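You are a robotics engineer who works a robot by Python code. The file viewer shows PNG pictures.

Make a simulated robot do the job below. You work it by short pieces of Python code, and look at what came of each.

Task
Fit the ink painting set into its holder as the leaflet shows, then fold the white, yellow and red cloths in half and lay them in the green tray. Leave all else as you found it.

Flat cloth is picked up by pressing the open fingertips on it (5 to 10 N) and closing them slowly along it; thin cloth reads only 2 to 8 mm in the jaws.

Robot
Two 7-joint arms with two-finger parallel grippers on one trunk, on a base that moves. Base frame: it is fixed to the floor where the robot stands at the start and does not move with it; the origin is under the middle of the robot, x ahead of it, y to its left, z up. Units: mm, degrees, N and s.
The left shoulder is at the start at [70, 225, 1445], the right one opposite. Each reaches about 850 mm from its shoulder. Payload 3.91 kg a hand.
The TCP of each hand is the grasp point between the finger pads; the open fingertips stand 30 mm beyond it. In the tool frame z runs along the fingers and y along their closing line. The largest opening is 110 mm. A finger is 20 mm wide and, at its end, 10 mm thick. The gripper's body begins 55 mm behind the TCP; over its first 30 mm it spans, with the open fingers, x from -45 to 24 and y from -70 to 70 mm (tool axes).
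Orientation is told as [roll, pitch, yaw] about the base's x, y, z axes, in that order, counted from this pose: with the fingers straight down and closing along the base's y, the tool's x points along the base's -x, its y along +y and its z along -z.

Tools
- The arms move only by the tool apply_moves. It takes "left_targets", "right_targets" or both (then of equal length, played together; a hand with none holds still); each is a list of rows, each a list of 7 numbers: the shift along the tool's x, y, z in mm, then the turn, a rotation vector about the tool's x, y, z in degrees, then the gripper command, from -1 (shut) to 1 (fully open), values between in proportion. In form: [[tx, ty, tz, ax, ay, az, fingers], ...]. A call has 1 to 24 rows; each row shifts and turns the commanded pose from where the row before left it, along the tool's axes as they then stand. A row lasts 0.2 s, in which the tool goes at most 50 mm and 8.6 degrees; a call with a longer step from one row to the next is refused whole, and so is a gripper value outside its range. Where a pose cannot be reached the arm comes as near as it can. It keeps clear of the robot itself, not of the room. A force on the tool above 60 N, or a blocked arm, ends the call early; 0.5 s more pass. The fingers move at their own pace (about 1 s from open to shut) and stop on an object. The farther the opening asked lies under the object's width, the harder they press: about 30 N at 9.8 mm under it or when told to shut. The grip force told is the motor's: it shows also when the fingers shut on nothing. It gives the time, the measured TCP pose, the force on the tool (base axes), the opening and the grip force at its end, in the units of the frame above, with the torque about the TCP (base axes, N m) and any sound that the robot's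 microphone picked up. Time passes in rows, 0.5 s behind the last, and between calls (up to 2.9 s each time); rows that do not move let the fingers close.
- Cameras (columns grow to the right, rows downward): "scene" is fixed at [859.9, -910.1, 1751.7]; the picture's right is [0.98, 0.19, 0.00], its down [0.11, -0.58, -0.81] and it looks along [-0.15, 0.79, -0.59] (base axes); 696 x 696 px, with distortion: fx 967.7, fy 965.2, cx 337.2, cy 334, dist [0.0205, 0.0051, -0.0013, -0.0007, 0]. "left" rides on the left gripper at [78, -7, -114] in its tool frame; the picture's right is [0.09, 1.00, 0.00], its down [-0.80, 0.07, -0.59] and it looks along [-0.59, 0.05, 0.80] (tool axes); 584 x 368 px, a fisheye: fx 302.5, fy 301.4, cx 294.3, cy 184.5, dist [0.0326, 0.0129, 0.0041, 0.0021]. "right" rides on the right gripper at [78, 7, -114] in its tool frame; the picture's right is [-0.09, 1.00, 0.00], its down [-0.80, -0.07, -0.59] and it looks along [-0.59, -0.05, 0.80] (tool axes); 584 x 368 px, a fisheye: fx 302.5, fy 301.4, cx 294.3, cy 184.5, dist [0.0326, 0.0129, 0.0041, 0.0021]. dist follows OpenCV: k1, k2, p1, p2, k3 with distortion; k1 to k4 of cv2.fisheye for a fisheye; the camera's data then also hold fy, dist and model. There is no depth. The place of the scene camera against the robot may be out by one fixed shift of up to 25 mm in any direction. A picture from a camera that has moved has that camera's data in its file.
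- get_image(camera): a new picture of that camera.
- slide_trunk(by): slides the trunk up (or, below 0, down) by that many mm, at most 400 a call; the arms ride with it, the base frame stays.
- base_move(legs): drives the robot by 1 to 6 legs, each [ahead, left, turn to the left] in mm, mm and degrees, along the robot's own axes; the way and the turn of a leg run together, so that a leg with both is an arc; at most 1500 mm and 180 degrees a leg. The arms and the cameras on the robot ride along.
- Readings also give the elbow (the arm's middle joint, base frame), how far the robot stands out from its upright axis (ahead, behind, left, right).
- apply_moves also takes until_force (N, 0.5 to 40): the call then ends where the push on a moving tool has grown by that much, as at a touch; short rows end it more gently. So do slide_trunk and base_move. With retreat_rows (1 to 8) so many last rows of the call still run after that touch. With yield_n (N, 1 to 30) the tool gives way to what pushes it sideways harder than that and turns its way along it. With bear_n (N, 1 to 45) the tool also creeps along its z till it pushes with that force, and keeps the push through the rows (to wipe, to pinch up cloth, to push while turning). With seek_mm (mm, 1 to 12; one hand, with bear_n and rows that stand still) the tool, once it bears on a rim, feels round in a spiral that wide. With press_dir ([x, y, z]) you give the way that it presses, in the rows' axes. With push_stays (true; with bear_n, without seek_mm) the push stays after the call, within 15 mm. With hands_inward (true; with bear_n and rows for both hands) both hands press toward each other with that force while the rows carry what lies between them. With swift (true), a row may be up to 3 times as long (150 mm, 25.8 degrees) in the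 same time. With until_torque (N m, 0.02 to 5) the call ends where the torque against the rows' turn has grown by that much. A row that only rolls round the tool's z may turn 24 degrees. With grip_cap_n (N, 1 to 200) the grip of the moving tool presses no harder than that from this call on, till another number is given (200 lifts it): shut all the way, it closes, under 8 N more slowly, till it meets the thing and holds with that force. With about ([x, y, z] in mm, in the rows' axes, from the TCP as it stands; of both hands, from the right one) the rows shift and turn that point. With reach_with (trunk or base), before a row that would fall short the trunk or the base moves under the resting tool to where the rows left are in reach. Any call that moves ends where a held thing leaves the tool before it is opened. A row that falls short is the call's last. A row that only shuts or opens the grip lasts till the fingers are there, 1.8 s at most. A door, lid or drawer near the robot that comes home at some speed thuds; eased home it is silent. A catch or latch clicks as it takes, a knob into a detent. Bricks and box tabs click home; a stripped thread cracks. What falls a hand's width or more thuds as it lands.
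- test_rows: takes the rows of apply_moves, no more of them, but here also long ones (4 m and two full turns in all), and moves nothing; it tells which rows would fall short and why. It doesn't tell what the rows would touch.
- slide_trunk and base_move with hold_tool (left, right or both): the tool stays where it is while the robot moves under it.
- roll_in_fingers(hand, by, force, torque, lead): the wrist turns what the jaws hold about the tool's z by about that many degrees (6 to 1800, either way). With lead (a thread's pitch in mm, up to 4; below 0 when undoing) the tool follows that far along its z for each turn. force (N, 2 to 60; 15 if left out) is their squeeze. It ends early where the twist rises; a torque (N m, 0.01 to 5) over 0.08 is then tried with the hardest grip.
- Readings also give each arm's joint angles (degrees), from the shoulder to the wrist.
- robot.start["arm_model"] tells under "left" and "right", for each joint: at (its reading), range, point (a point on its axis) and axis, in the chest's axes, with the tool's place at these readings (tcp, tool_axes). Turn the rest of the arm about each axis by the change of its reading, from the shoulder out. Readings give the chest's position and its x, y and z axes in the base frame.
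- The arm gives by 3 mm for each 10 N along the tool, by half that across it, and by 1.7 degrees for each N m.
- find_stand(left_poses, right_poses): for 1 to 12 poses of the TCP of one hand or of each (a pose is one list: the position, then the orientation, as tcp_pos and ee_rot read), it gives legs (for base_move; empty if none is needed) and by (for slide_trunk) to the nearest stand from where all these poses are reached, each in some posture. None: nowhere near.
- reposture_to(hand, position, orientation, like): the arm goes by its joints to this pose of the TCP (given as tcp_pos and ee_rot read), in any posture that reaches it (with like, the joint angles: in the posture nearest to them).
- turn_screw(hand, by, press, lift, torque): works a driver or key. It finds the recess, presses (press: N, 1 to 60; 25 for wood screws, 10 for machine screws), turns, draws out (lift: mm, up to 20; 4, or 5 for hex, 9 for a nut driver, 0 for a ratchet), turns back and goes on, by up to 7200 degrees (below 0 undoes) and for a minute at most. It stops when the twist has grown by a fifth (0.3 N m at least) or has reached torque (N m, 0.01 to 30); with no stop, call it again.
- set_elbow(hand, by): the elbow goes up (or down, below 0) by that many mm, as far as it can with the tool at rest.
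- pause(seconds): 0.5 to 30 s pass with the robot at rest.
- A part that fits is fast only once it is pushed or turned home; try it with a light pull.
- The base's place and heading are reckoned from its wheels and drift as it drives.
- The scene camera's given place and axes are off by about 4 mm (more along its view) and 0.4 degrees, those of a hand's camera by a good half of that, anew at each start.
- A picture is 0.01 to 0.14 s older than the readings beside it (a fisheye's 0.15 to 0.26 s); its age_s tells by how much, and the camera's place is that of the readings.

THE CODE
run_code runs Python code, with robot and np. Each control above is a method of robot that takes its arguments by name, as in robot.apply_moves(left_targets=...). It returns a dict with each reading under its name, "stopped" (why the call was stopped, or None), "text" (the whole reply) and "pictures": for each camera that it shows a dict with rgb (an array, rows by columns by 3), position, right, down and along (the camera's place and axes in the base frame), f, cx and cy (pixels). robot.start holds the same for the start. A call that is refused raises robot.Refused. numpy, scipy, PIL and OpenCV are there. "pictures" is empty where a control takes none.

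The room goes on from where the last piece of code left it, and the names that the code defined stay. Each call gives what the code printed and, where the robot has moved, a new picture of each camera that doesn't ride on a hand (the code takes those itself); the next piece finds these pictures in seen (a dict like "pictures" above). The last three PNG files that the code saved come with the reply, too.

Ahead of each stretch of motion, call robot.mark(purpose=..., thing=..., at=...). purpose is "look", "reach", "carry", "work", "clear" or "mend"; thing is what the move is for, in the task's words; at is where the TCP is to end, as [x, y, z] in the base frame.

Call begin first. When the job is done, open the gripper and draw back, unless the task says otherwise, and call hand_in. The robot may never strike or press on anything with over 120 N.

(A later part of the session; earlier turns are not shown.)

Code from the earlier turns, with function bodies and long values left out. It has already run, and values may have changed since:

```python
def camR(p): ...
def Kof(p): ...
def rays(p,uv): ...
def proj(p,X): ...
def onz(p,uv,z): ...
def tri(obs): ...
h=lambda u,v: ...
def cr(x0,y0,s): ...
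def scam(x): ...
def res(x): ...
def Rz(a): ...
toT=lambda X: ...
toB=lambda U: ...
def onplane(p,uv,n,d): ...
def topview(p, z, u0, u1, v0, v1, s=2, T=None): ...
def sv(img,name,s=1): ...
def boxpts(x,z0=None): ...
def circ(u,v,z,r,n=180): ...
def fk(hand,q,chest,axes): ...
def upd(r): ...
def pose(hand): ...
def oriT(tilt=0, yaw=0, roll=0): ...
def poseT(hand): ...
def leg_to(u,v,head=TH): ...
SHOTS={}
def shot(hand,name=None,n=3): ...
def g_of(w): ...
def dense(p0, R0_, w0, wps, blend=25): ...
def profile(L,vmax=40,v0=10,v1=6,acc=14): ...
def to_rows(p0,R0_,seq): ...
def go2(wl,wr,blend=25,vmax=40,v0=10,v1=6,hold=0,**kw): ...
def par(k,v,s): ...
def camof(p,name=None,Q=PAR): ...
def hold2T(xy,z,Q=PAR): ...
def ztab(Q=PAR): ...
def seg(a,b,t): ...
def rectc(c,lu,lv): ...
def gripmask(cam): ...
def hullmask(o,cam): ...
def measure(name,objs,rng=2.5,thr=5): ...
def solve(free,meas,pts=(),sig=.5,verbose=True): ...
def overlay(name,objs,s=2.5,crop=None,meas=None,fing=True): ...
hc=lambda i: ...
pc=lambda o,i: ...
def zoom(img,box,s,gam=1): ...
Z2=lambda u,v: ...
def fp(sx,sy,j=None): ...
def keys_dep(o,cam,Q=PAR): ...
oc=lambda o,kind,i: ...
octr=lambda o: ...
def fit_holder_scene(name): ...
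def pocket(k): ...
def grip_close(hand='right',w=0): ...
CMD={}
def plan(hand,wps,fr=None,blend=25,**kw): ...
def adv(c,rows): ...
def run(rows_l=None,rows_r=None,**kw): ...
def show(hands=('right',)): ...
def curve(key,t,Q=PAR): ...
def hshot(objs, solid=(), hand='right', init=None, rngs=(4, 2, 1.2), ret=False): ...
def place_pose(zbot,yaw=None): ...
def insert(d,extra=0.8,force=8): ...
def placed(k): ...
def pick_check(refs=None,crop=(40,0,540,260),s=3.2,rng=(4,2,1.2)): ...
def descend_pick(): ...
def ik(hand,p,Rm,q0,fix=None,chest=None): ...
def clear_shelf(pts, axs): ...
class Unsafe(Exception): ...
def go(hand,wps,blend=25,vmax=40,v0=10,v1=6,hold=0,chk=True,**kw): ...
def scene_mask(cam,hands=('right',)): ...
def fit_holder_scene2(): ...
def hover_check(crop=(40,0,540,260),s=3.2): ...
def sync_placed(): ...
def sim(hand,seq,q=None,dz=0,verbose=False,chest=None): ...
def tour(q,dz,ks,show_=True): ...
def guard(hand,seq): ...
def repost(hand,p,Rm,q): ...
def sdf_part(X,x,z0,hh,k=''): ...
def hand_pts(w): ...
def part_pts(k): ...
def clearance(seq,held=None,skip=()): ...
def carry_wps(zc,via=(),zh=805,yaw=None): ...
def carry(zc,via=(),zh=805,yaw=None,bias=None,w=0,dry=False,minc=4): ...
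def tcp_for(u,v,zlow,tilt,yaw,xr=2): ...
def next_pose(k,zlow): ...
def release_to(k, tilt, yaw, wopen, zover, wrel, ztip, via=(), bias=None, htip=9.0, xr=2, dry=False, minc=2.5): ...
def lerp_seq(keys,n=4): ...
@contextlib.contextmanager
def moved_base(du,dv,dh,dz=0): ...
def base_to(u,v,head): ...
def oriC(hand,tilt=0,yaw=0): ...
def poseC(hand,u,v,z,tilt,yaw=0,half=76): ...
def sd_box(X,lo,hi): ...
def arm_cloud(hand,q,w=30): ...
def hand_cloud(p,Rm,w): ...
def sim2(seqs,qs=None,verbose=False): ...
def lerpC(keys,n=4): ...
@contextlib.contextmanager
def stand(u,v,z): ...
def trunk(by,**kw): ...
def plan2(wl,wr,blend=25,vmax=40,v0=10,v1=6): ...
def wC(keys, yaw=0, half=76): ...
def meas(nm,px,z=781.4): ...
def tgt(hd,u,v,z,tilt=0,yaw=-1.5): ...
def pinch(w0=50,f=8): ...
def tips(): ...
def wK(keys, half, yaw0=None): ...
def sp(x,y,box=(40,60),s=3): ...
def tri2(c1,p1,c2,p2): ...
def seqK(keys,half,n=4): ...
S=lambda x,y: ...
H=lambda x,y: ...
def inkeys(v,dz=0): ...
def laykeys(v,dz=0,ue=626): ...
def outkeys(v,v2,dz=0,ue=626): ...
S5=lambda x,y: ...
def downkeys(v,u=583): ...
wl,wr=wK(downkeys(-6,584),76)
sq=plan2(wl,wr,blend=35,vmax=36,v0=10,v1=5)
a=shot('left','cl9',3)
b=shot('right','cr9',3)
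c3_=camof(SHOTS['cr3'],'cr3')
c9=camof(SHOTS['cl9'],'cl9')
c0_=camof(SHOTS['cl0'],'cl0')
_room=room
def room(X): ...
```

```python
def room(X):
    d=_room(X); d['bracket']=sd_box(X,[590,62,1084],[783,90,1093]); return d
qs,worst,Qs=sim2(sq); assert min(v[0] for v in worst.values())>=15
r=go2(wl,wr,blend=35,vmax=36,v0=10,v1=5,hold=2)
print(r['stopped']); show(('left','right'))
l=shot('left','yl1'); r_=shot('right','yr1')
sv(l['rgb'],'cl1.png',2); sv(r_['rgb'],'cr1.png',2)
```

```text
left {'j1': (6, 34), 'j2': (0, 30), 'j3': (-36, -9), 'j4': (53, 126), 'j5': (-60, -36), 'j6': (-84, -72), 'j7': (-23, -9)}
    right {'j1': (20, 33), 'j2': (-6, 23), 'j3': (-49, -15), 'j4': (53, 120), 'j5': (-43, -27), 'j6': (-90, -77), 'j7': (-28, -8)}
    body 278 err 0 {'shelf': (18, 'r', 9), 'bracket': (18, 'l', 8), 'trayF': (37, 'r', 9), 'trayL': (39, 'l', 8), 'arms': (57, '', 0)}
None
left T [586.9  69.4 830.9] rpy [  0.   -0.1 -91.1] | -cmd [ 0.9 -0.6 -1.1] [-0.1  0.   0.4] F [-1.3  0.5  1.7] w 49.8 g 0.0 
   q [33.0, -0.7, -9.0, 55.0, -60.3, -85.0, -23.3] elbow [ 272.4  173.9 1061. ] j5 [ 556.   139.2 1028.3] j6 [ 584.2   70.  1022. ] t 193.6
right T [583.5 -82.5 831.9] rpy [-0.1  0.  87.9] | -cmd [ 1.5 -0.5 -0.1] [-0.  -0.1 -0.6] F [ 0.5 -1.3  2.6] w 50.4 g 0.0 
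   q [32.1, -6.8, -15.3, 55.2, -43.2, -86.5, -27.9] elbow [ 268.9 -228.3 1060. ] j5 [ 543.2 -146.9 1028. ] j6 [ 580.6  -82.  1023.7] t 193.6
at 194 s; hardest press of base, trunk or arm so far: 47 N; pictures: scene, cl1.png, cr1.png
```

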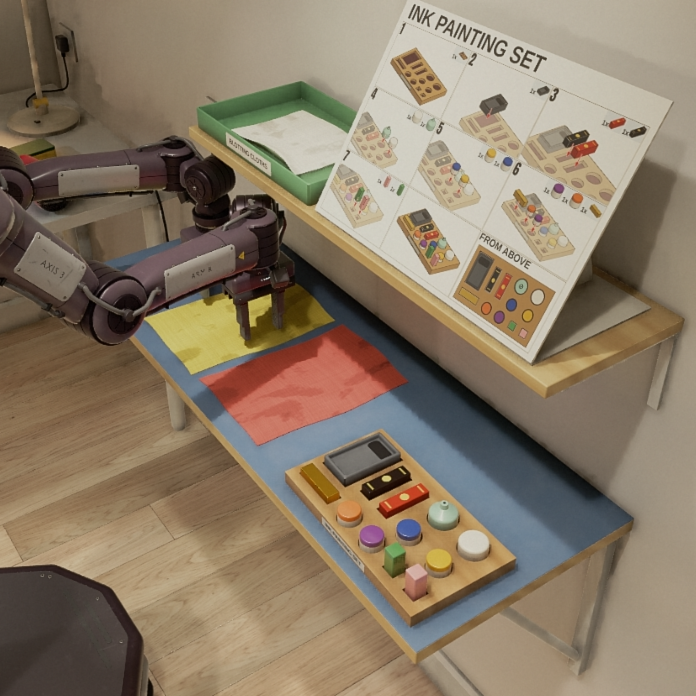

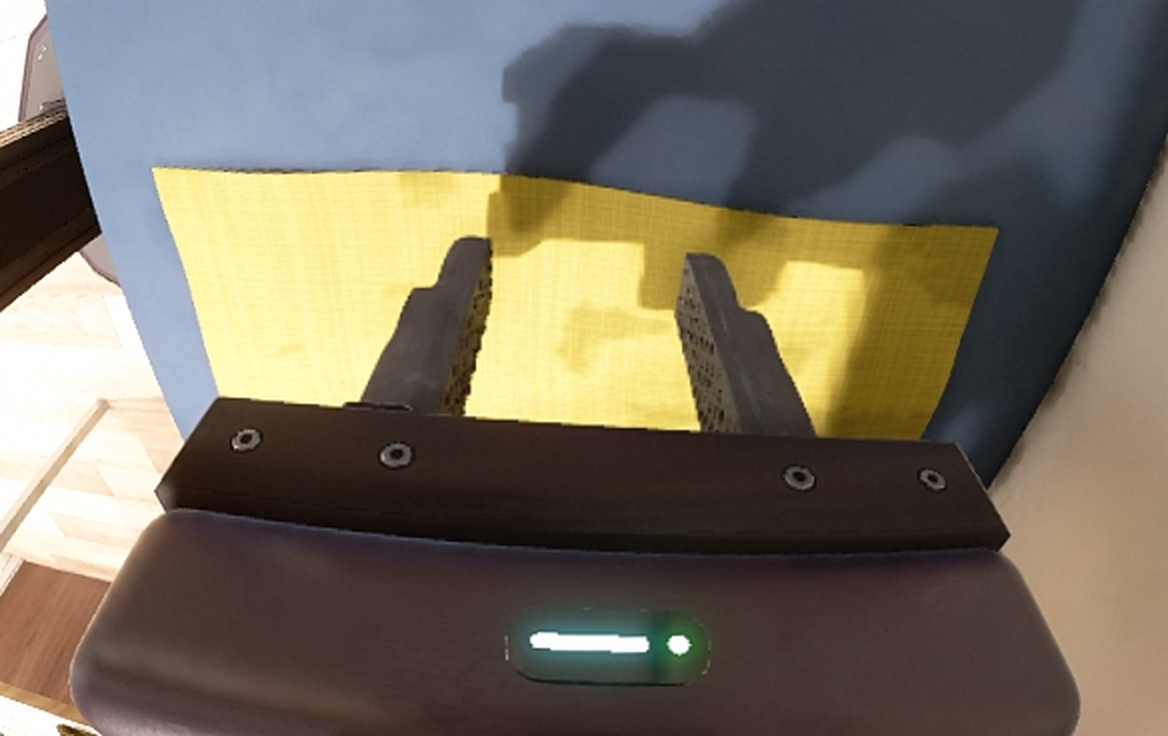

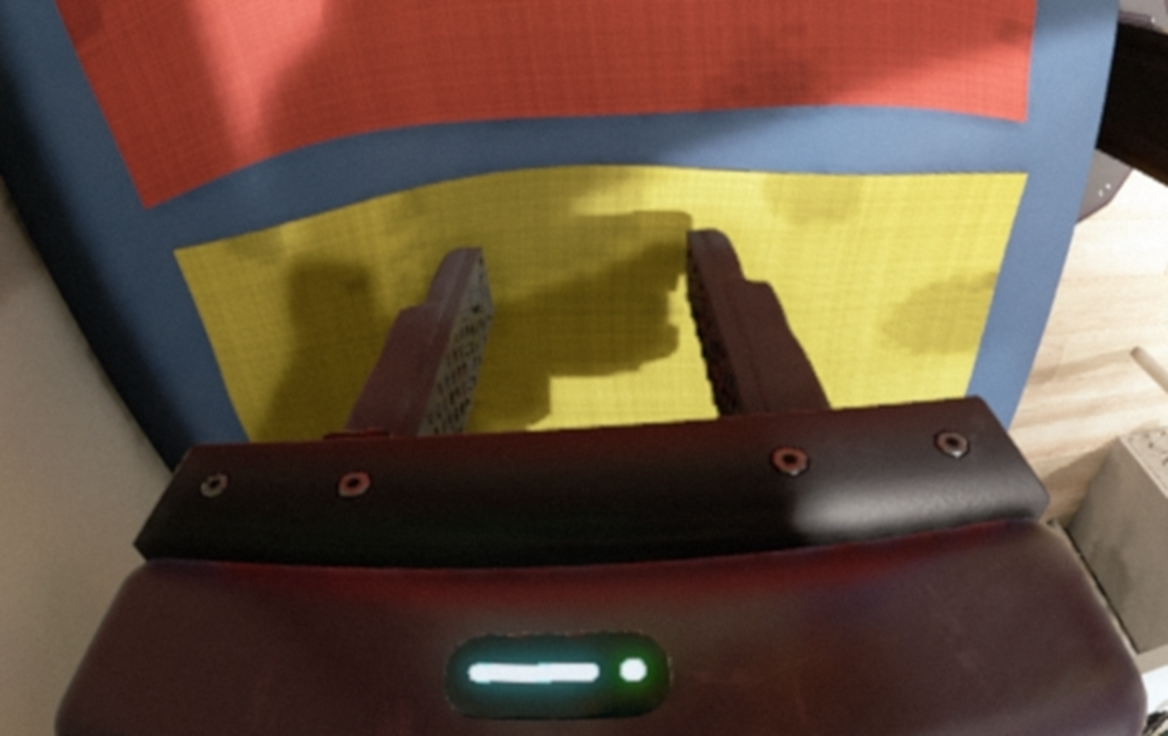

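```python
A=meas('yl1',[[152,167],[997,229],[570,180]]); B=meas('yr1',[[1026,173],[174,250],[590,165]]); print(A,(A[0]+A[1])/2); print(B,(B[0]+B[1])/2)
def touchdown(dl,dr):
    w=[]
    for hd,d in (('left',dl),('right',dr)):
        p=CMD[hd][0].copy(); p[:2]+=d; p[2]=814; w.append([(p,None,50)])
    r=go2(w[0],w[1],v0=8,v1=4,vmax=12); print(r['stopped']); return w[1][0][0]
pr=touchdown([-1,0],[-1.5,-1]); show(('left','right'))
robot.mark(purpose='work',thing='yellow cloth',at=toB(pr-[0,0,3]).tolist())
def pinch(w0=50,f=8):
    ws=[w0]*4+[42,34,27,20,13,6,0,0]
    rows=[[0,0,0,0,0,0,g_of(w)] for w in ws]
    r=run(rows,[list(x) for x in rows],bear_n=f); print(r['stopped']); return r
r=pinch(); show(('left','right'))
l=shot('left','yl2'); r_=shot('right','yr2')
sv(l['rgb'],'cl2.png',2); sv(r_['rgb'],'cr2.png',2)
```

```text
[[449.6  92.9 781.4]
 [722.6  88.6 781.4]
 [582.4  87.7 781.4]] [586.1  90.8 781.4]
[[ 444.2  -94.7  781.4]
 [ 716.9 -100.9  781.4]
 [ 578.8 -103.7  781.4]] [580.5 -97.8 781.4]
None
left T [585.6  69.6 812.9] rpy [  0.   -0.1 -91.1] | -cmd [ 0.6 -0.4 -1.1] [-0.1  0.   0.4] F [-0.5 -0.1  1.5] w 49.8 g 0.0 
   q [33.2, 0.9, -13.0, 52.7, -56.9, -80.6, -24.4] elbow [ 272.6  181.  1061. ] j5 [ 553.5  137.8 1016. ] j6 [ 582.9   69.8 1003.9] t 194.4
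right T [581.7 -83.7 813.5] rpy [-0.1  0.1 87.9] | -cmd [ 1.2 -0.7 -0.5] [-0.1 -0.1 -0.6] F [ 2.  -0.7  1.4] w 50.4 g 0.0 
   q [32.4, -5.6, -17.8, 52.4, -41.5, -82.9, -28.2] elbow [ 270.9 -233.4 1060. ] j5 [ 541.3 -148.3 1013.9] j6 [ 578.9  -84.  1004.6] t 194.4
  rebased left [ 1.3 -0.4 -2.3]
  rebased right [ 2.  -0.2 -2.1]
None
left T [586.3  69.5 811.7] rpy [  0.1  -0.2 -91.3] | -cmd [0. 0. 0.] [-0.2 -0.1  0.2] F [-2.   2.4  6.4] w 2.4 g 29.7 
   q [33.7, 1.1, -13.6, 51.8, -56.3, -79.8, -24.9] elbow [ 274.7  181.7 1063. ] j5 [ 553.8  137.8 1015.9] j6 [ 583.5   70.2 1002.9] t 203.3
right T [582.5 -83.1 811.9] rpy [ 0.  -0.3 87.9] | -cmd [0. 0. 0.] [ 0.3 -0.  -0.6] F [ 0.1 -0.1  8.2] w 2.7 g 9.5 
   q [32.9, -5.7, -17.9, 51.3, -41.1, -82.0, -28.6] elbow [ 272.4 -233.4 1062. ] j5 [ 541.6 -147.9 1013.3] j6 [ 579.6  -83.9 1003.4] t 203.3
at 203 s; hardest press of base, trunk or arm so far: 47 N; pictures: scene, cl2.png, cr2.png
```

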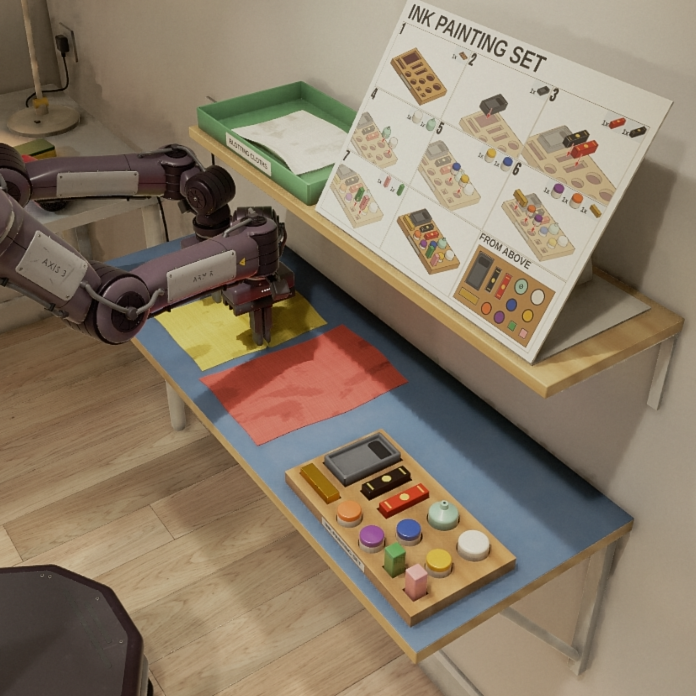

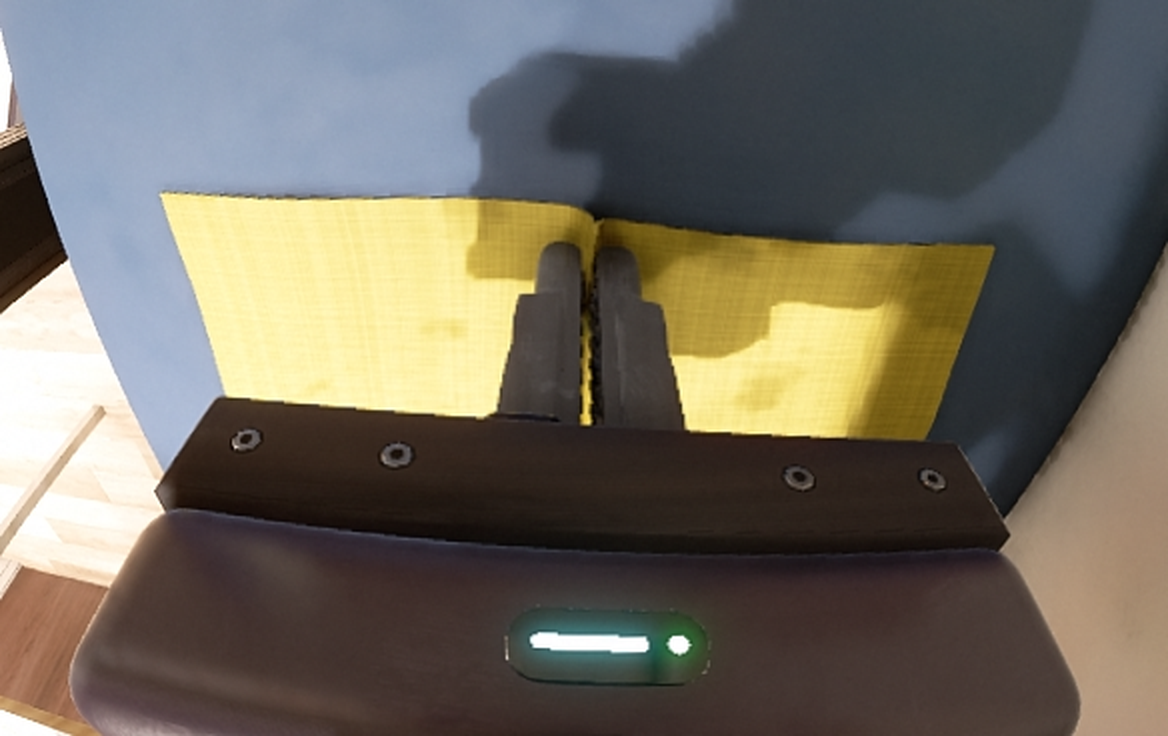

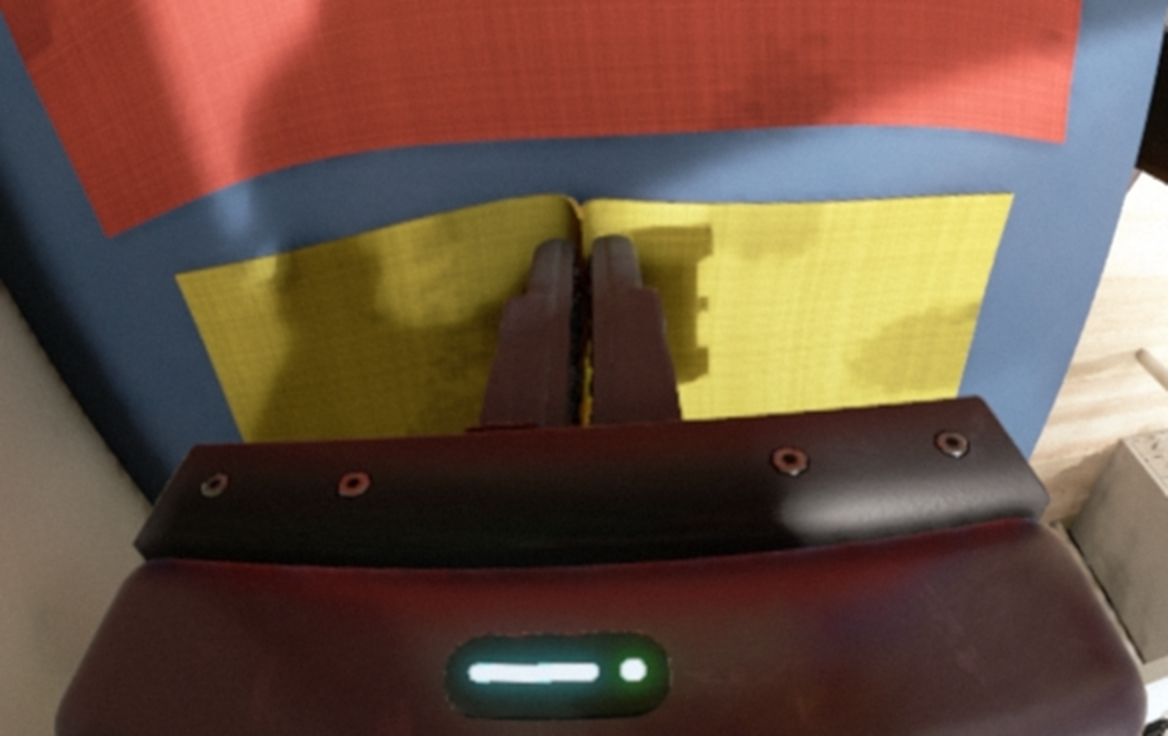

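```python
t=tips(); mid=(t['left']+t['right'])/2; half=np.linalg.norm(t['left']-t['right'])/2; print(mid,half)
def upkeys(mid,v2): return [(mid[0]-1,mid[1],798,3,-1,0),(570,mid[1],842,22,-.5,0),(556,mid[1],928,38,0,0),(512,v2,1012,42,0,0)]
wl,wr=wK(upkeys(mid,mid[1]-22),half)
sq=plan2(wl,wr,blend=30,vmax=26,v0=5,v1=8); print(len(sq['left'])); qs,worst,Qs=sim2(sq)
assert min(v[0] for v in worst.values())>=15 and min(np.array(Qs[h])[:,5].min() for h in Qs)>-96.5
robot.mark(purpose='work',thing='yellow cloth',at=toB(wr[-1][0]).tolist())
r=go2(wl,wr,blend=30,vmax=26,v0=5,v1=8,hold=1)
print(r['stopped']); show(('left','right'))
l=shot('left','yl3'); r_=shot('right','yr3'); s=shot('scene','y3')
sv(np.vstack([l['rgb'],r_['rgb']]),'z3.png',1.6); sv(zoom(s['rgb'],(100,120,340,380),3,.8),'z.png')
```

```text
[584.4  -6.8 781.8] 76.36812162152478
14
    left {'j1': (9, 33), 'j2': (1, 29), 'j3': (-35, -13), 'j4': (52, 126), 'j5': (-58, -37), 'j6': (-88, -73), 'j7': (-24, -8)}
    right {'j1': (15, 32), 'j2': (-5, 24), 'j3': (-48, -18), 'j4': (52, 125), 'j5': (-42, -28), 'j6': (-91, -78), 'j7': (-28, -9)}
    body 282 err 0 {'shelf': (20, 'l', 3), 'bracket': (23, 'l', 2), 'trayF': (41, 'l', 2), 'trayL': (41, 'l', 2), 'arms': (59, '', 13)}
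None
left T [ 491.7   47.6 1032.7] rpy [ 41.7  -0.2 -89.9] | -cmd [-0.2 -0.  -1.6] [-0.2  0.3  0.1] F [-2.   1.   2.4] w 2.4 g 29.7 
   q [8.9, 19.9, -26.9, 127.3, -43.4, -88.9, -13.6] elbow [ 152.9  274.  1023. ] j5 [ 348.   120.  1164.6] j6 [ 362.4   47.2 1175.6] t 206.6
right T [ 490.6 -105.2 1031.3] rpy [-42.1   0.1  89.3] | -cmd [-1.3 -0.  -3. ] [-0.1 -0.1 -0.7] F [-0.3 -0.6  1.8] w 2.7 g 9.7 
   q [16.0, 23.8, -39.4, 125.5, -30.3, -91.4, -14.0] elbow [ 187.3 -378.8 1037. ] j5 [ 347.4 -176.3 1159.9] j6 [ 360.4 -103.6 1173.2] t 206.6
at 207 s; hardest press of base, trunk or arm so far: 47 N; pictures: scene, z3.png, z.png
```

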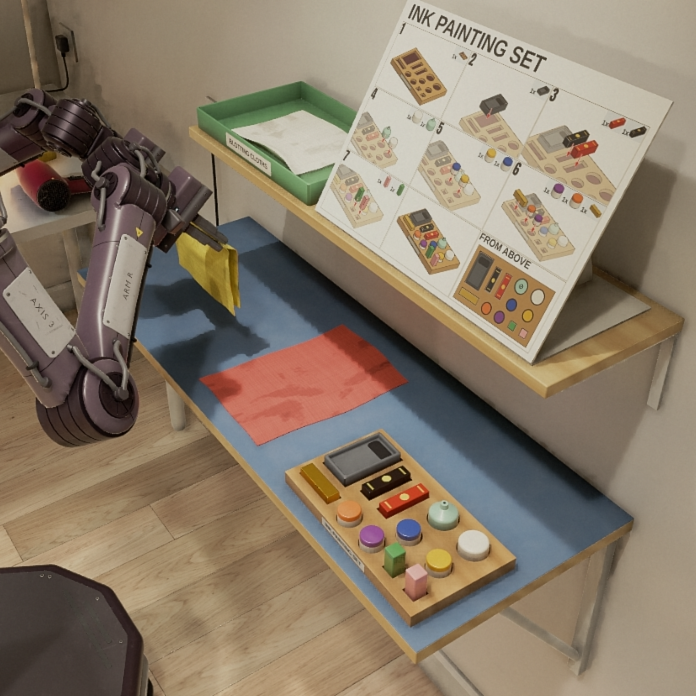

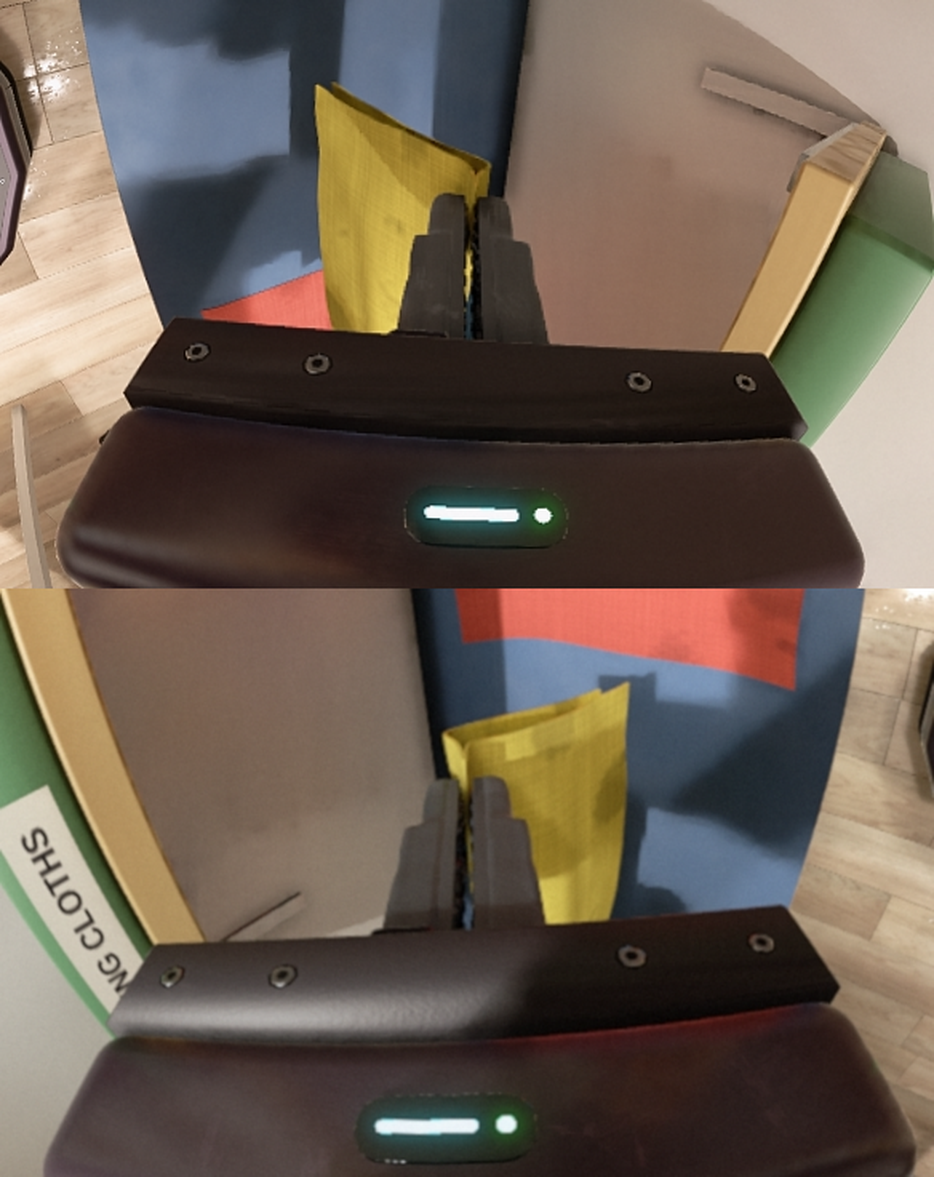

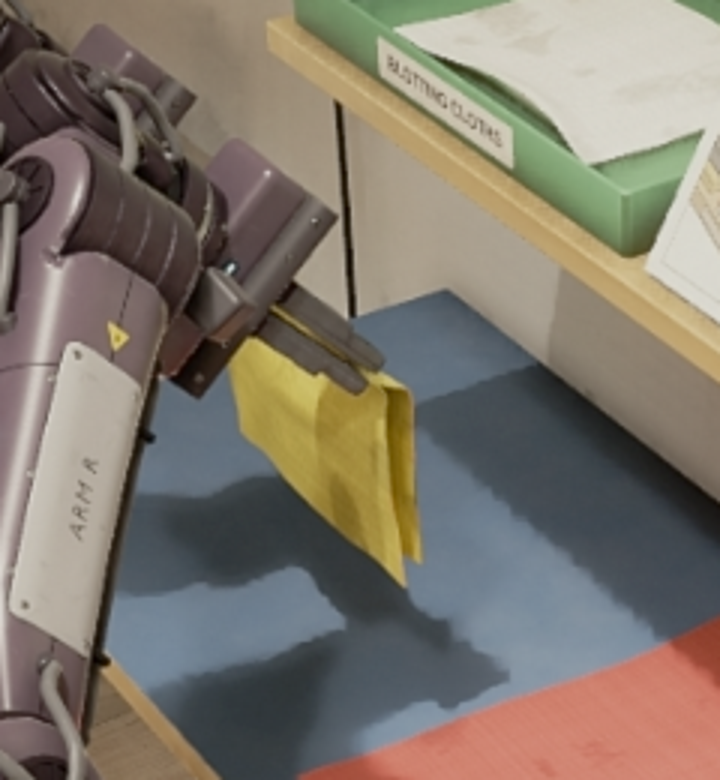

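```python
print(meas('cl6',[[863,167],[790,432]],1115.5), meas('cr6',[[307,177],[378,436]],1115.5))
print(meas('cl8',[np.array(sp(568,234,(300,60),5))*2+.5],1115.5), meas('cr8',[np.array(sp(193,39,(100,0),4))*2+.5,np.array(sp(354,645,(100,0),4))*2+.5],1115.5))
# hanging corners at the entry pose
for nm,px in (('cl5',[[375,110],[403,109]]),('cr5',[[803,118]])):
    for z in (1124,1128,1132): print(nm,z,meas(nm,px,z))
```

```text
[[ 748.7   30.5 1115.5]
 [ 760.8 -107.5 1115.5]] [[ 745.8 -159.8 1115.5]
 [ 759.7  -26.1 1115.5]]
[[ 747.2   33.4 1115.5]] [[ 737.8 -156.7 1115.5]
 [ 742.6   34.3 1115.5]]
cl5 1124 [[ 766.9   28.  1124. ]
 [ 780.2   26.4 1124. ]]
cl5 1128 [[ 764.8   29.  1128. ]
 [ 777.9   27.4 1128. ]]
cl5 1132 [[ 762.7   29.9 1132. ]
 [ 775.5   28.3 1132. ]]
cr5 1124 [[ 763.3 -157.7 1124. ]]
cr5 1128 [[ 761.2 -158.8 1128. ]]
cr5 1132 [[ 759.1 -159.8 1132. ]]
at 207 s; hardest press of base, trunk or arm so far: 47 N; pictures: none, as the robot has not moved
```

```python
def inkeys(v,dz=0,du=0): return [(535,v+8,1285,56,0,0),(612,v,1293,56,0,0),(688,v,1270+dz,50,0,0),(754+du,v,1254+dz,46,0,0)]
def laykeys(v,dz=0,du=0,ue=626): return [(745+du,v,1238+dz,46,0,0),(720+.8*du,v,1219+dz,44,0,0),(663+.4*du,v,1162+dz,35,0,0),(ue,v,1124+dz,28,0,0)]
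robot.mark(purpose='carry',thing='yellow cloth',at=toB(wK(laykeys(-68,7),half)[1][-1][0]).tolist())
trunk(143)
for hd in CMD: CMD[hd]=(poseT(hd)[0],CMD[hd][1])
t=tips(); print(t,np.linalg.norm(t['left']-t['right'])/2)
wl,wr=wK(inkeys(-68,5,-8),half-.6); sq=plan2(wl,wr,blend=35,vmax=26,v0=8,v1=4); print(len(sq['left'])); qs,worst,Qs=sim2(sq)
assert min(v[0] for v in worst.values())>=15 and min(np.array(Qs[h])[:,5].min() for h in Qs)>-97.5
r=go2(wl,wr,blend=35,vmax=26,v0=8,v1=4,hold=2)
print(r['stopped']); show(('left','right'))
l=shot('left','yl5'); r_=shot('right','yr5'); s=shot('scene','y5')
sv(l['rgb'],'cl5.png',2); sv(r_['rgb'],'cr5.png',2); sv(zoom(s['rgb'],(150,0,420,240),4,.8),'z.png')
```

```text
chest z 1445.3 []
{'right': array([ 511.4, -105.2, 1151. ]), 'left': array([ 512. ,   47.3, 1152.5])} 76.27637248847114
16
    left {'j1': (10, 51), 'j2': (5, 21), 'j3': (-32, -28), 'j4': (78, 130), 'j5': (-42, -39), 'j6': (-96, -77), 'j7': (-22, -12)}
    right {'j1': (15, 44), 'j2': (6, 23), 'j3': (-38, -20), 'j4': (84, 133), 'j5': (-32, -30), 'j6': (-93, -79), 'j7': (-37, -15)}
    body 351 err 0 {'wall': (30, 'l', 15), 'leaflet': (50, 'r', 15), 'arms': (57, '', 5), 'trayF': (62, 'r', 0), 'trayL': (65, 'l', 0)}
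None
left T [ 724.3    8.7 1280.4] rpy [ 45.9  -0.2 -90. ] | -cmd [-0.1  0.9  0.6] [-0.2  0.1 -0. ] F [-3.2 -1.8  2.1] w 2.4 g 30.0 
   q [48.7, 4.6, -27.7, 81.7, -33.7, -79.9, -29.2] elbow [ 328.7  196.1 1260. ] j5 [ 550.1   72.6 1397. ] j6 [ 584.6    8.2 1414. ] t 213.2
right T [ 723.5 -145.5 1280.9] rpy [-46.4  -0.1  89.6] | -cmd [-0.9 -1.7  1.1] [ 0.1 -0.4 -0.4] F [-0.7  1.6  1.8] w 2.7 g 9.3 
   q [43.6, 6.9, -20.3, 87.0, -31.3, -80.5, -37.7] elbow [ 314.9 -298.  1241. ] j5 [ 542.5 -203.4 1389.1] j6 [ 583.  -145.2 1413.6] t 213.2
at 213 s; hardest press of base, trunk or arm so far: 47 N; pictures: scene, cl5.png, cr5.png, z.png
```

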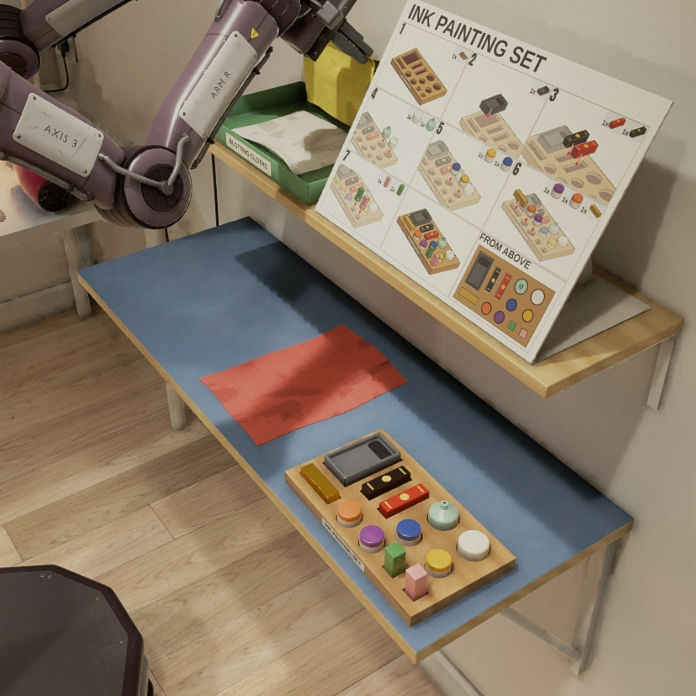

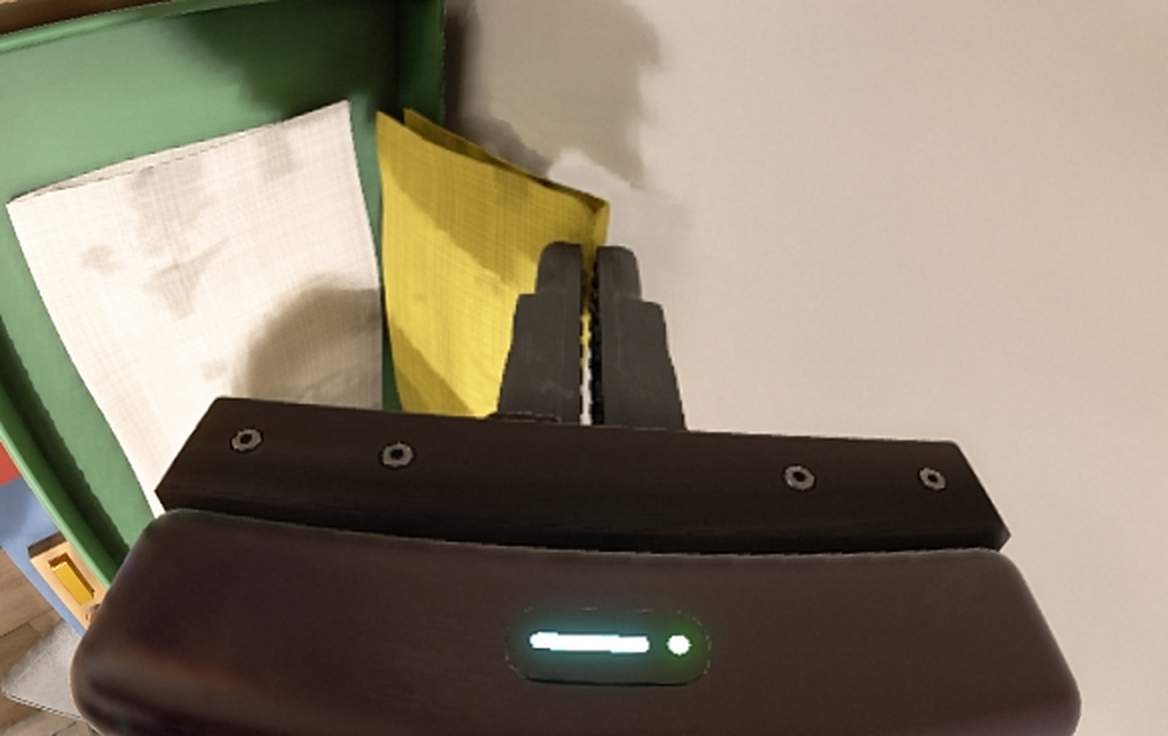

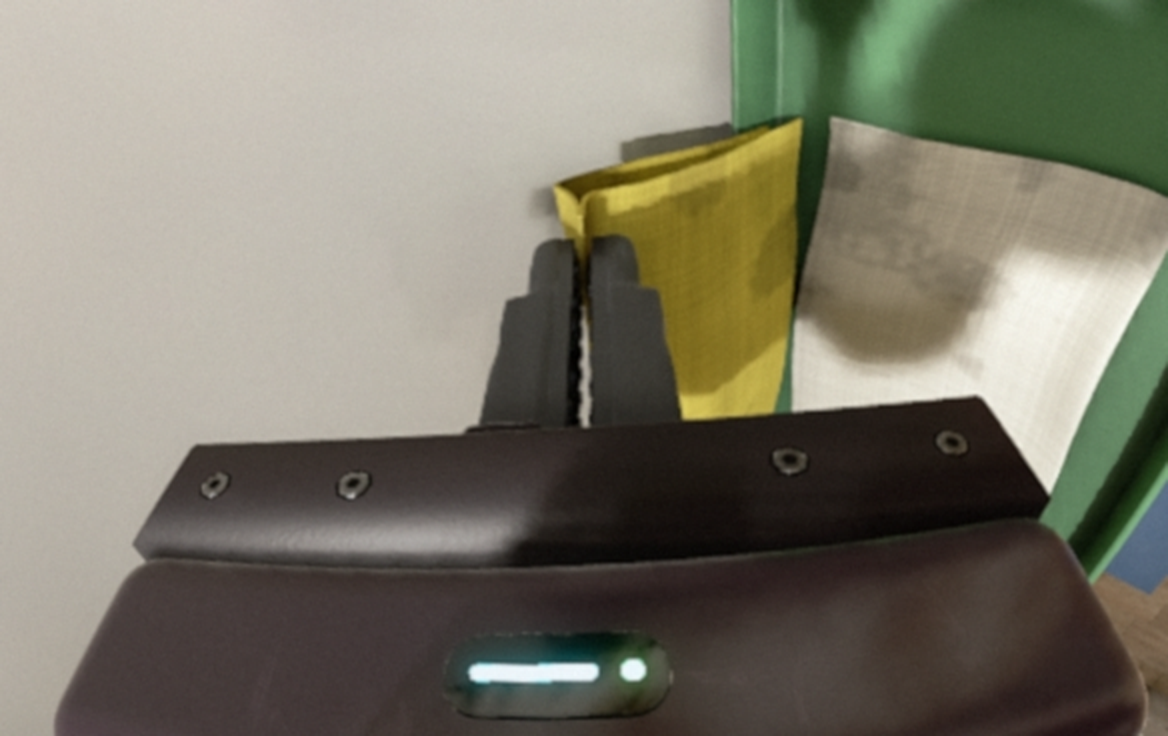

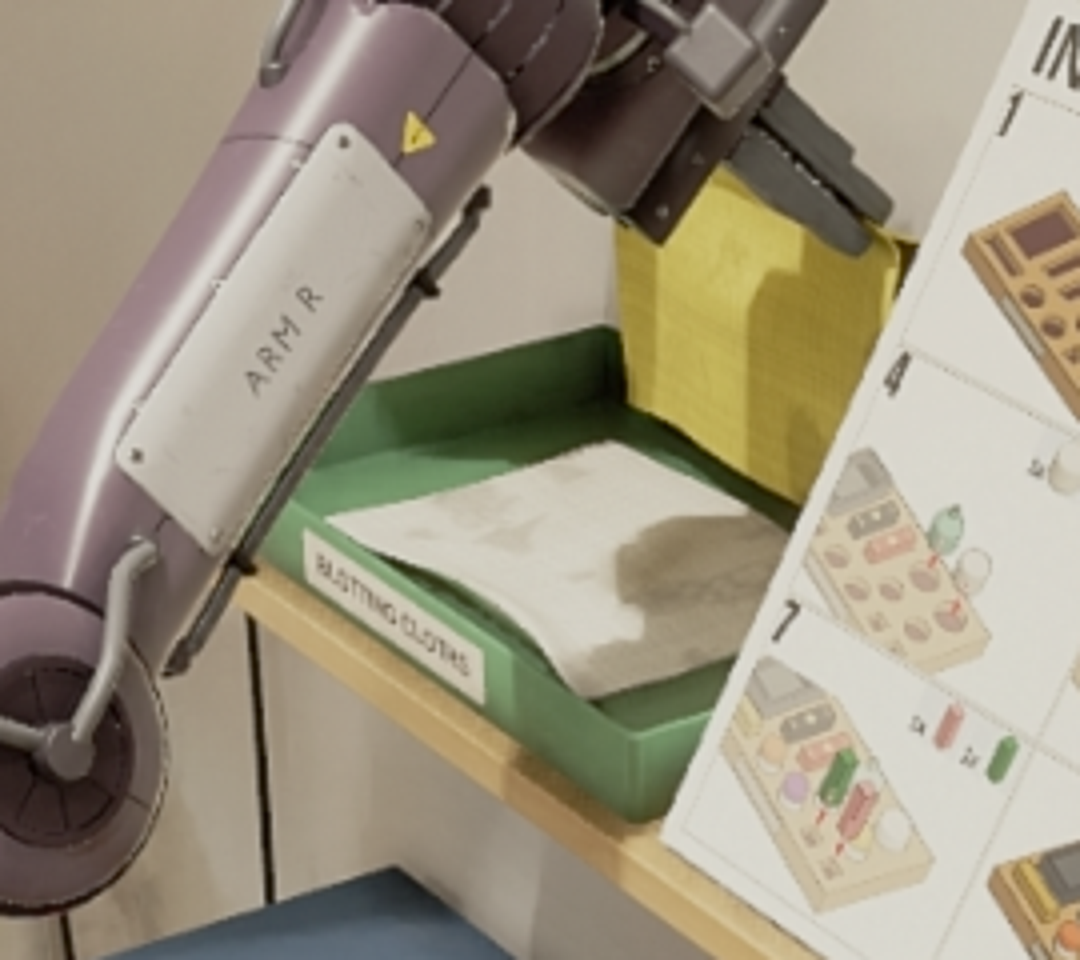

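```python
wl,wr=wK(laykeys(-68,7,-10),half-.3); sq=plan2(wl,wr,blend=15,vmax=16,v0=6,v1=4); print(len(sq['left'])); qs,worst,Qs=sim2(sq)
r=go2(wl,wr,blend=15,vmax=16,v0=6,v1=4,hold=2)
print(r['stopped']); show(('left','right'))
l=shot('left','yl6'); r_=shot('right','yr6'); s=shot('scene','y6')
sv(l['rgb'],'cl6.png',2); sv(r_['rgb'],'cr6.png',2); sv(zoom(s['rgb'],(180,60,380,220),5,.8),'z.png')
```

```text
12
    left {'j1': (26, 48), 'j2': (-1, 6), 'j3': (-29, -19), 'j4': (81, 92), 'j5': (-39, -33), 'j6': (-92, -79), 'j7': (-31, -27)}
    right {'j1': (22, 43), 'j2': (0, 7), 'j3': (-21, -12), 'j4': (86, 97), 'j5': (-37, -31), 'j6': (-93, -79), 'j7': (-40, -36)}
    body 285 err 0 {'trayF': (15, 'r', 11), 'shelf': (17, 'l', 11), 'wall': (34, 'r', 0), 'leaflet': (51, 'r', 0), 'trayL': (54, 'l', 11)}
None
left T [ 611.7    9.3 1158.3] rpy [ 28.1  -0.1 -89.7] | -cmd [-0.2  1.2  0.8] [-0.1 -0.1  0.3] F [-3.1 -1.8  0.6] w 2.4 g 29.7 
   q [26.5, -1.7, -19.2, 93.6, -39.8, -93.2, -31.2] elbow [ 243.2  165.4 1185. ] j5 [ 486.9   72.5 1304.7] j6 [ 519.4    8.6 1326.8] t 216.9
right T [ 611.4 -145.1 1158.6] rpy [-28.   -0.1  89.4] | -cmd [-0.6 -1.1  1.1] [ 0.1 -0.  -0.6] F [0.4 1.1 2.2] w 2.7 g 9.1 
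   q [22.4, -0.6, -12.1, 98.4, -37.0, -93.7, -40.2] elbow [ 227.2 -261.5 1175. ] j5 [ 478.2 -201.2 1300.4] j6 [ 519.2 -144.5 1327.5] t 216.9
at 217 s; hardest press of base, trunk or arm so far: 47 N; pictures: scene, cl6.png, cr6.png, z.png
```

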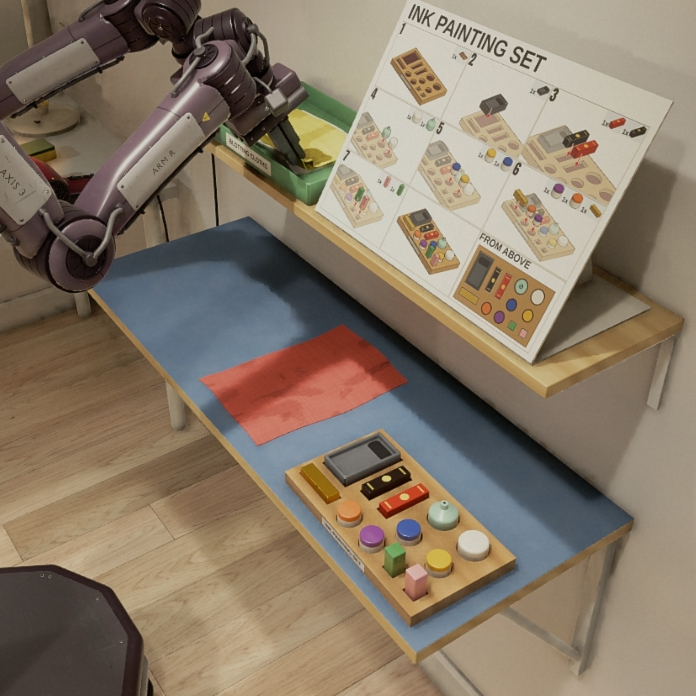

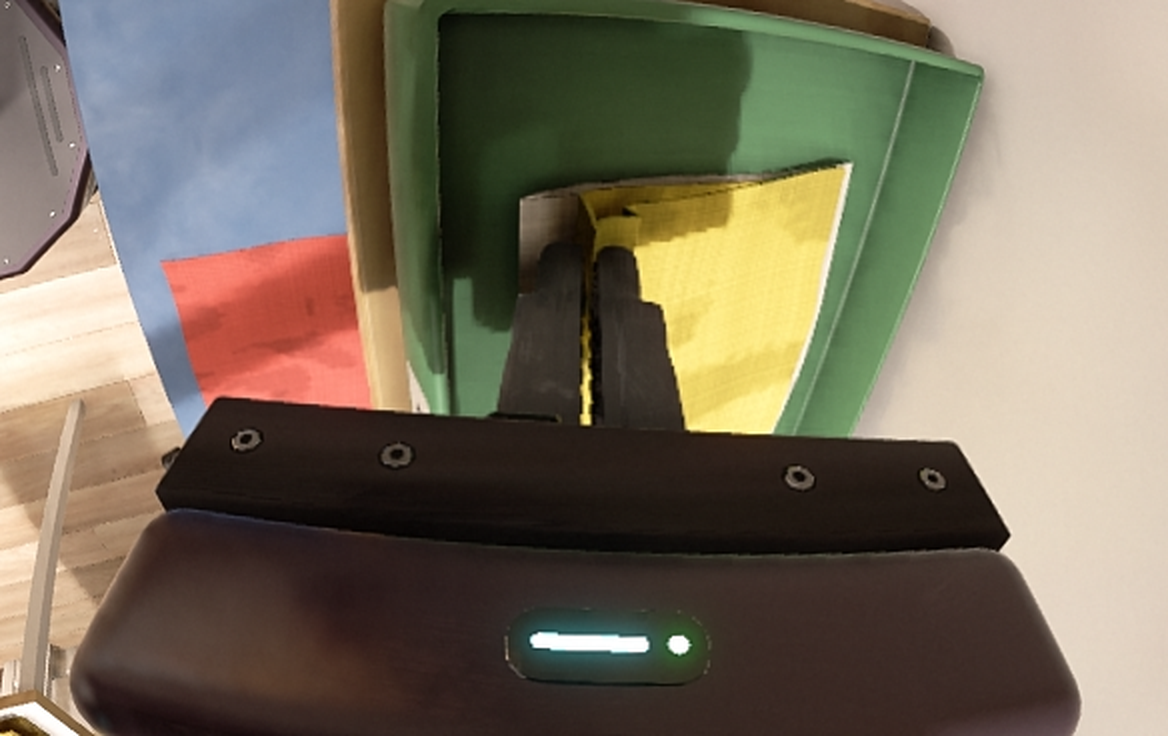

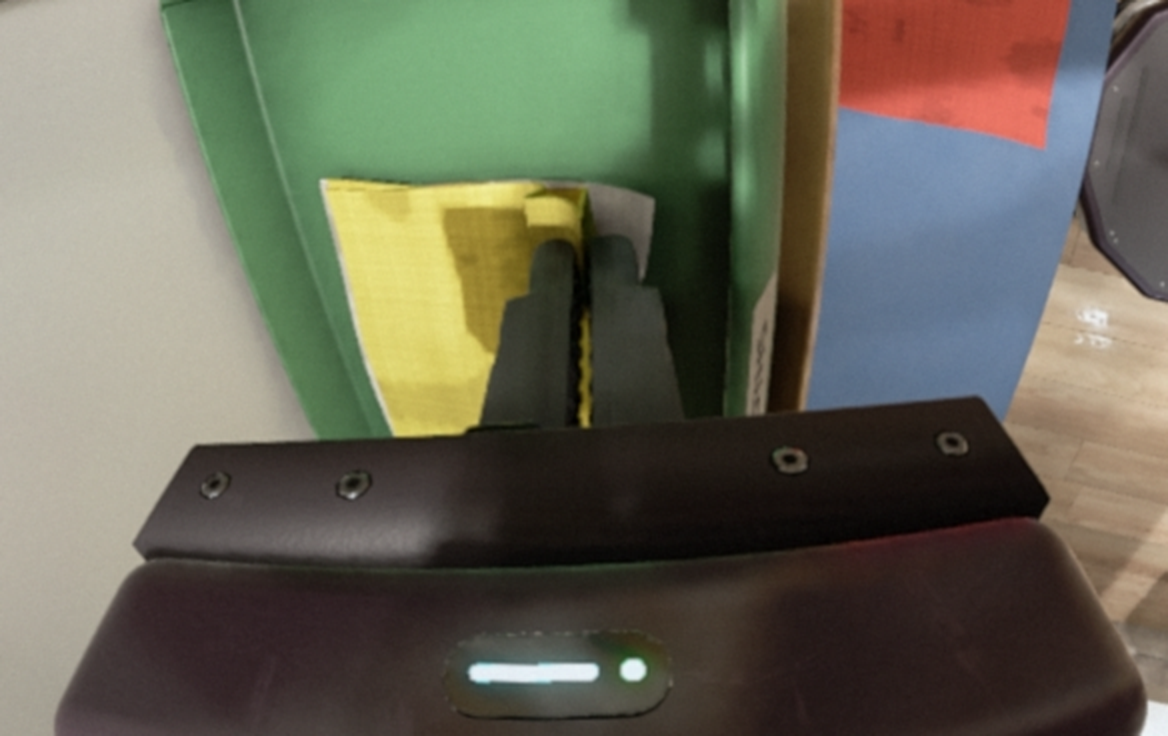

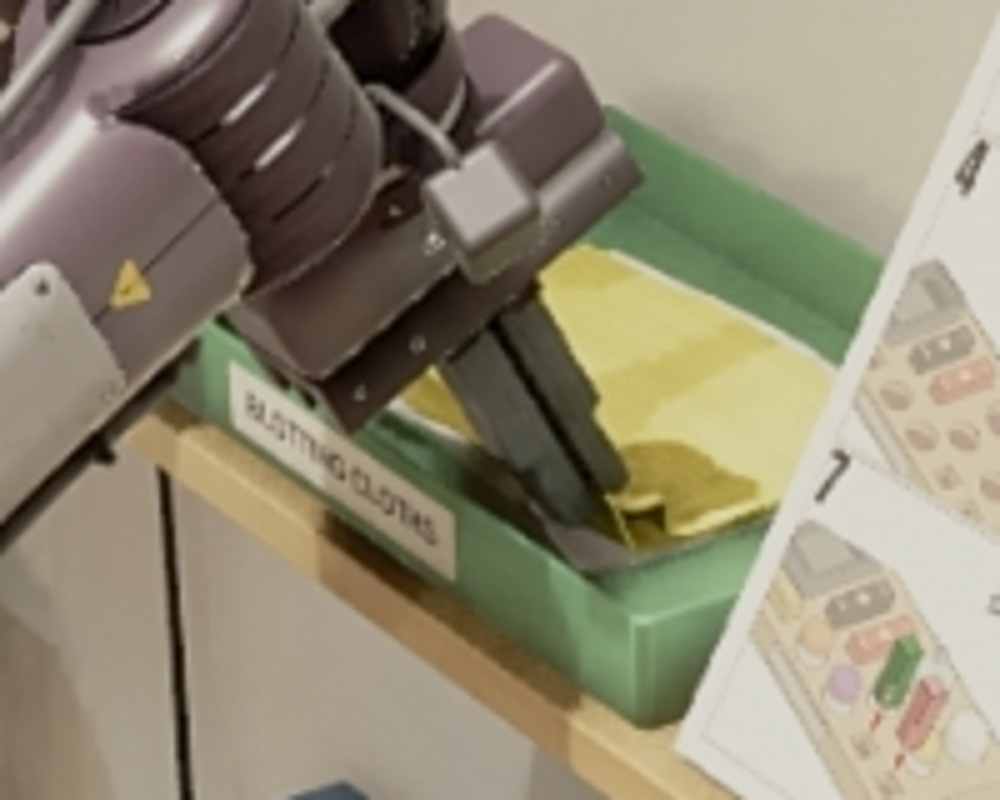

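```python
wl,wr=wK([(619,-68,1133,26,0,0)],half-.6); sq=plan2(wl,wr,vmax=5,v0=3,v1=3); print(len(sq['left'])); qs,worst,Qs=sim2(sq)
assert worst['trayF'][0]>=7
r=go2(wl,wr,vmax=5,v0=3,v1=3,hold=1)
print(r['stopped']); show(('left','right'))
l=shot('left','yl7'); r_=shot('right','yr7'); s=shot('scene','y7')
sv(zoom(l['rgb'],(180,40,460,230),4,.7),'cl6.png'); sv(zoom(r_['rgb'],(130,40,410,230),4,.7),'cr6.png'); sv(zoom(s['rgb'],(180,60,380,220),5,.8),'z.png')
```

```text
4
    left {'j1': (26, 26), 'j2': (-4, -2), 'j3': (-18, -17), 'j4': (92, 92), 'j5': (-40, -39), 'j6': (-95, -93), 'j7': (-32, -31)}
    right {'j1': (22, 22), 'j2': (-2, -1), 'j3': (-11, -10), 'j4': (97, 97), 'j5': (-37, -37), 'j6': (-96, -93), 'j7': (-42, -40)}
    body 273 err 0 {'trayF': (11, 'r', 3), 'shelf': (18, 'r', 0), 'trayL': (54, 'l', 0), 'bracket': (55, 'l', 0), 'arms': (58, '', 3)}
None
left T [ 605.8    8.9 1160.7] rpy [ 26.2  -0.2 -89.7] | -cmd [-0.   1.1  0.7] [-0.2 -0.2  0.3] F [-1.4 -0.7  1.4] w 2.4 g 29.8 
   q [25.8, -4.1, -17.0, 94.0, -40.3, -96.0, -32.8] elbow [ 239.4  153.4 1184. ] j5 [ 485.8   71.5 1307. ] j6 [ 519.     9.1 1332.1] t 218.1
right T [ 604.7 -144.9 1160.9] rpy [-26.1   0.   89.6] | -cmd [-1.1 -1.1  0.9] [-0.  -0.1 -0.4] F [0.2 0.8 2.7] w 2.7 g 9.3 
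   q [22.0, -2.9, -10.3, 98.9, -37.5, -96.6, -41.9] elbow [ 225.3 -250.8 1174. ] j5 [ 476.9 -199.6 1302.9] j6 [ 518.1 -144.3 1332.6] t 218.1
at 218 s; hardest press of base, trunk or arm so far: 47 N; pictures: scene, cl6.png, cr6.png, z.png
```

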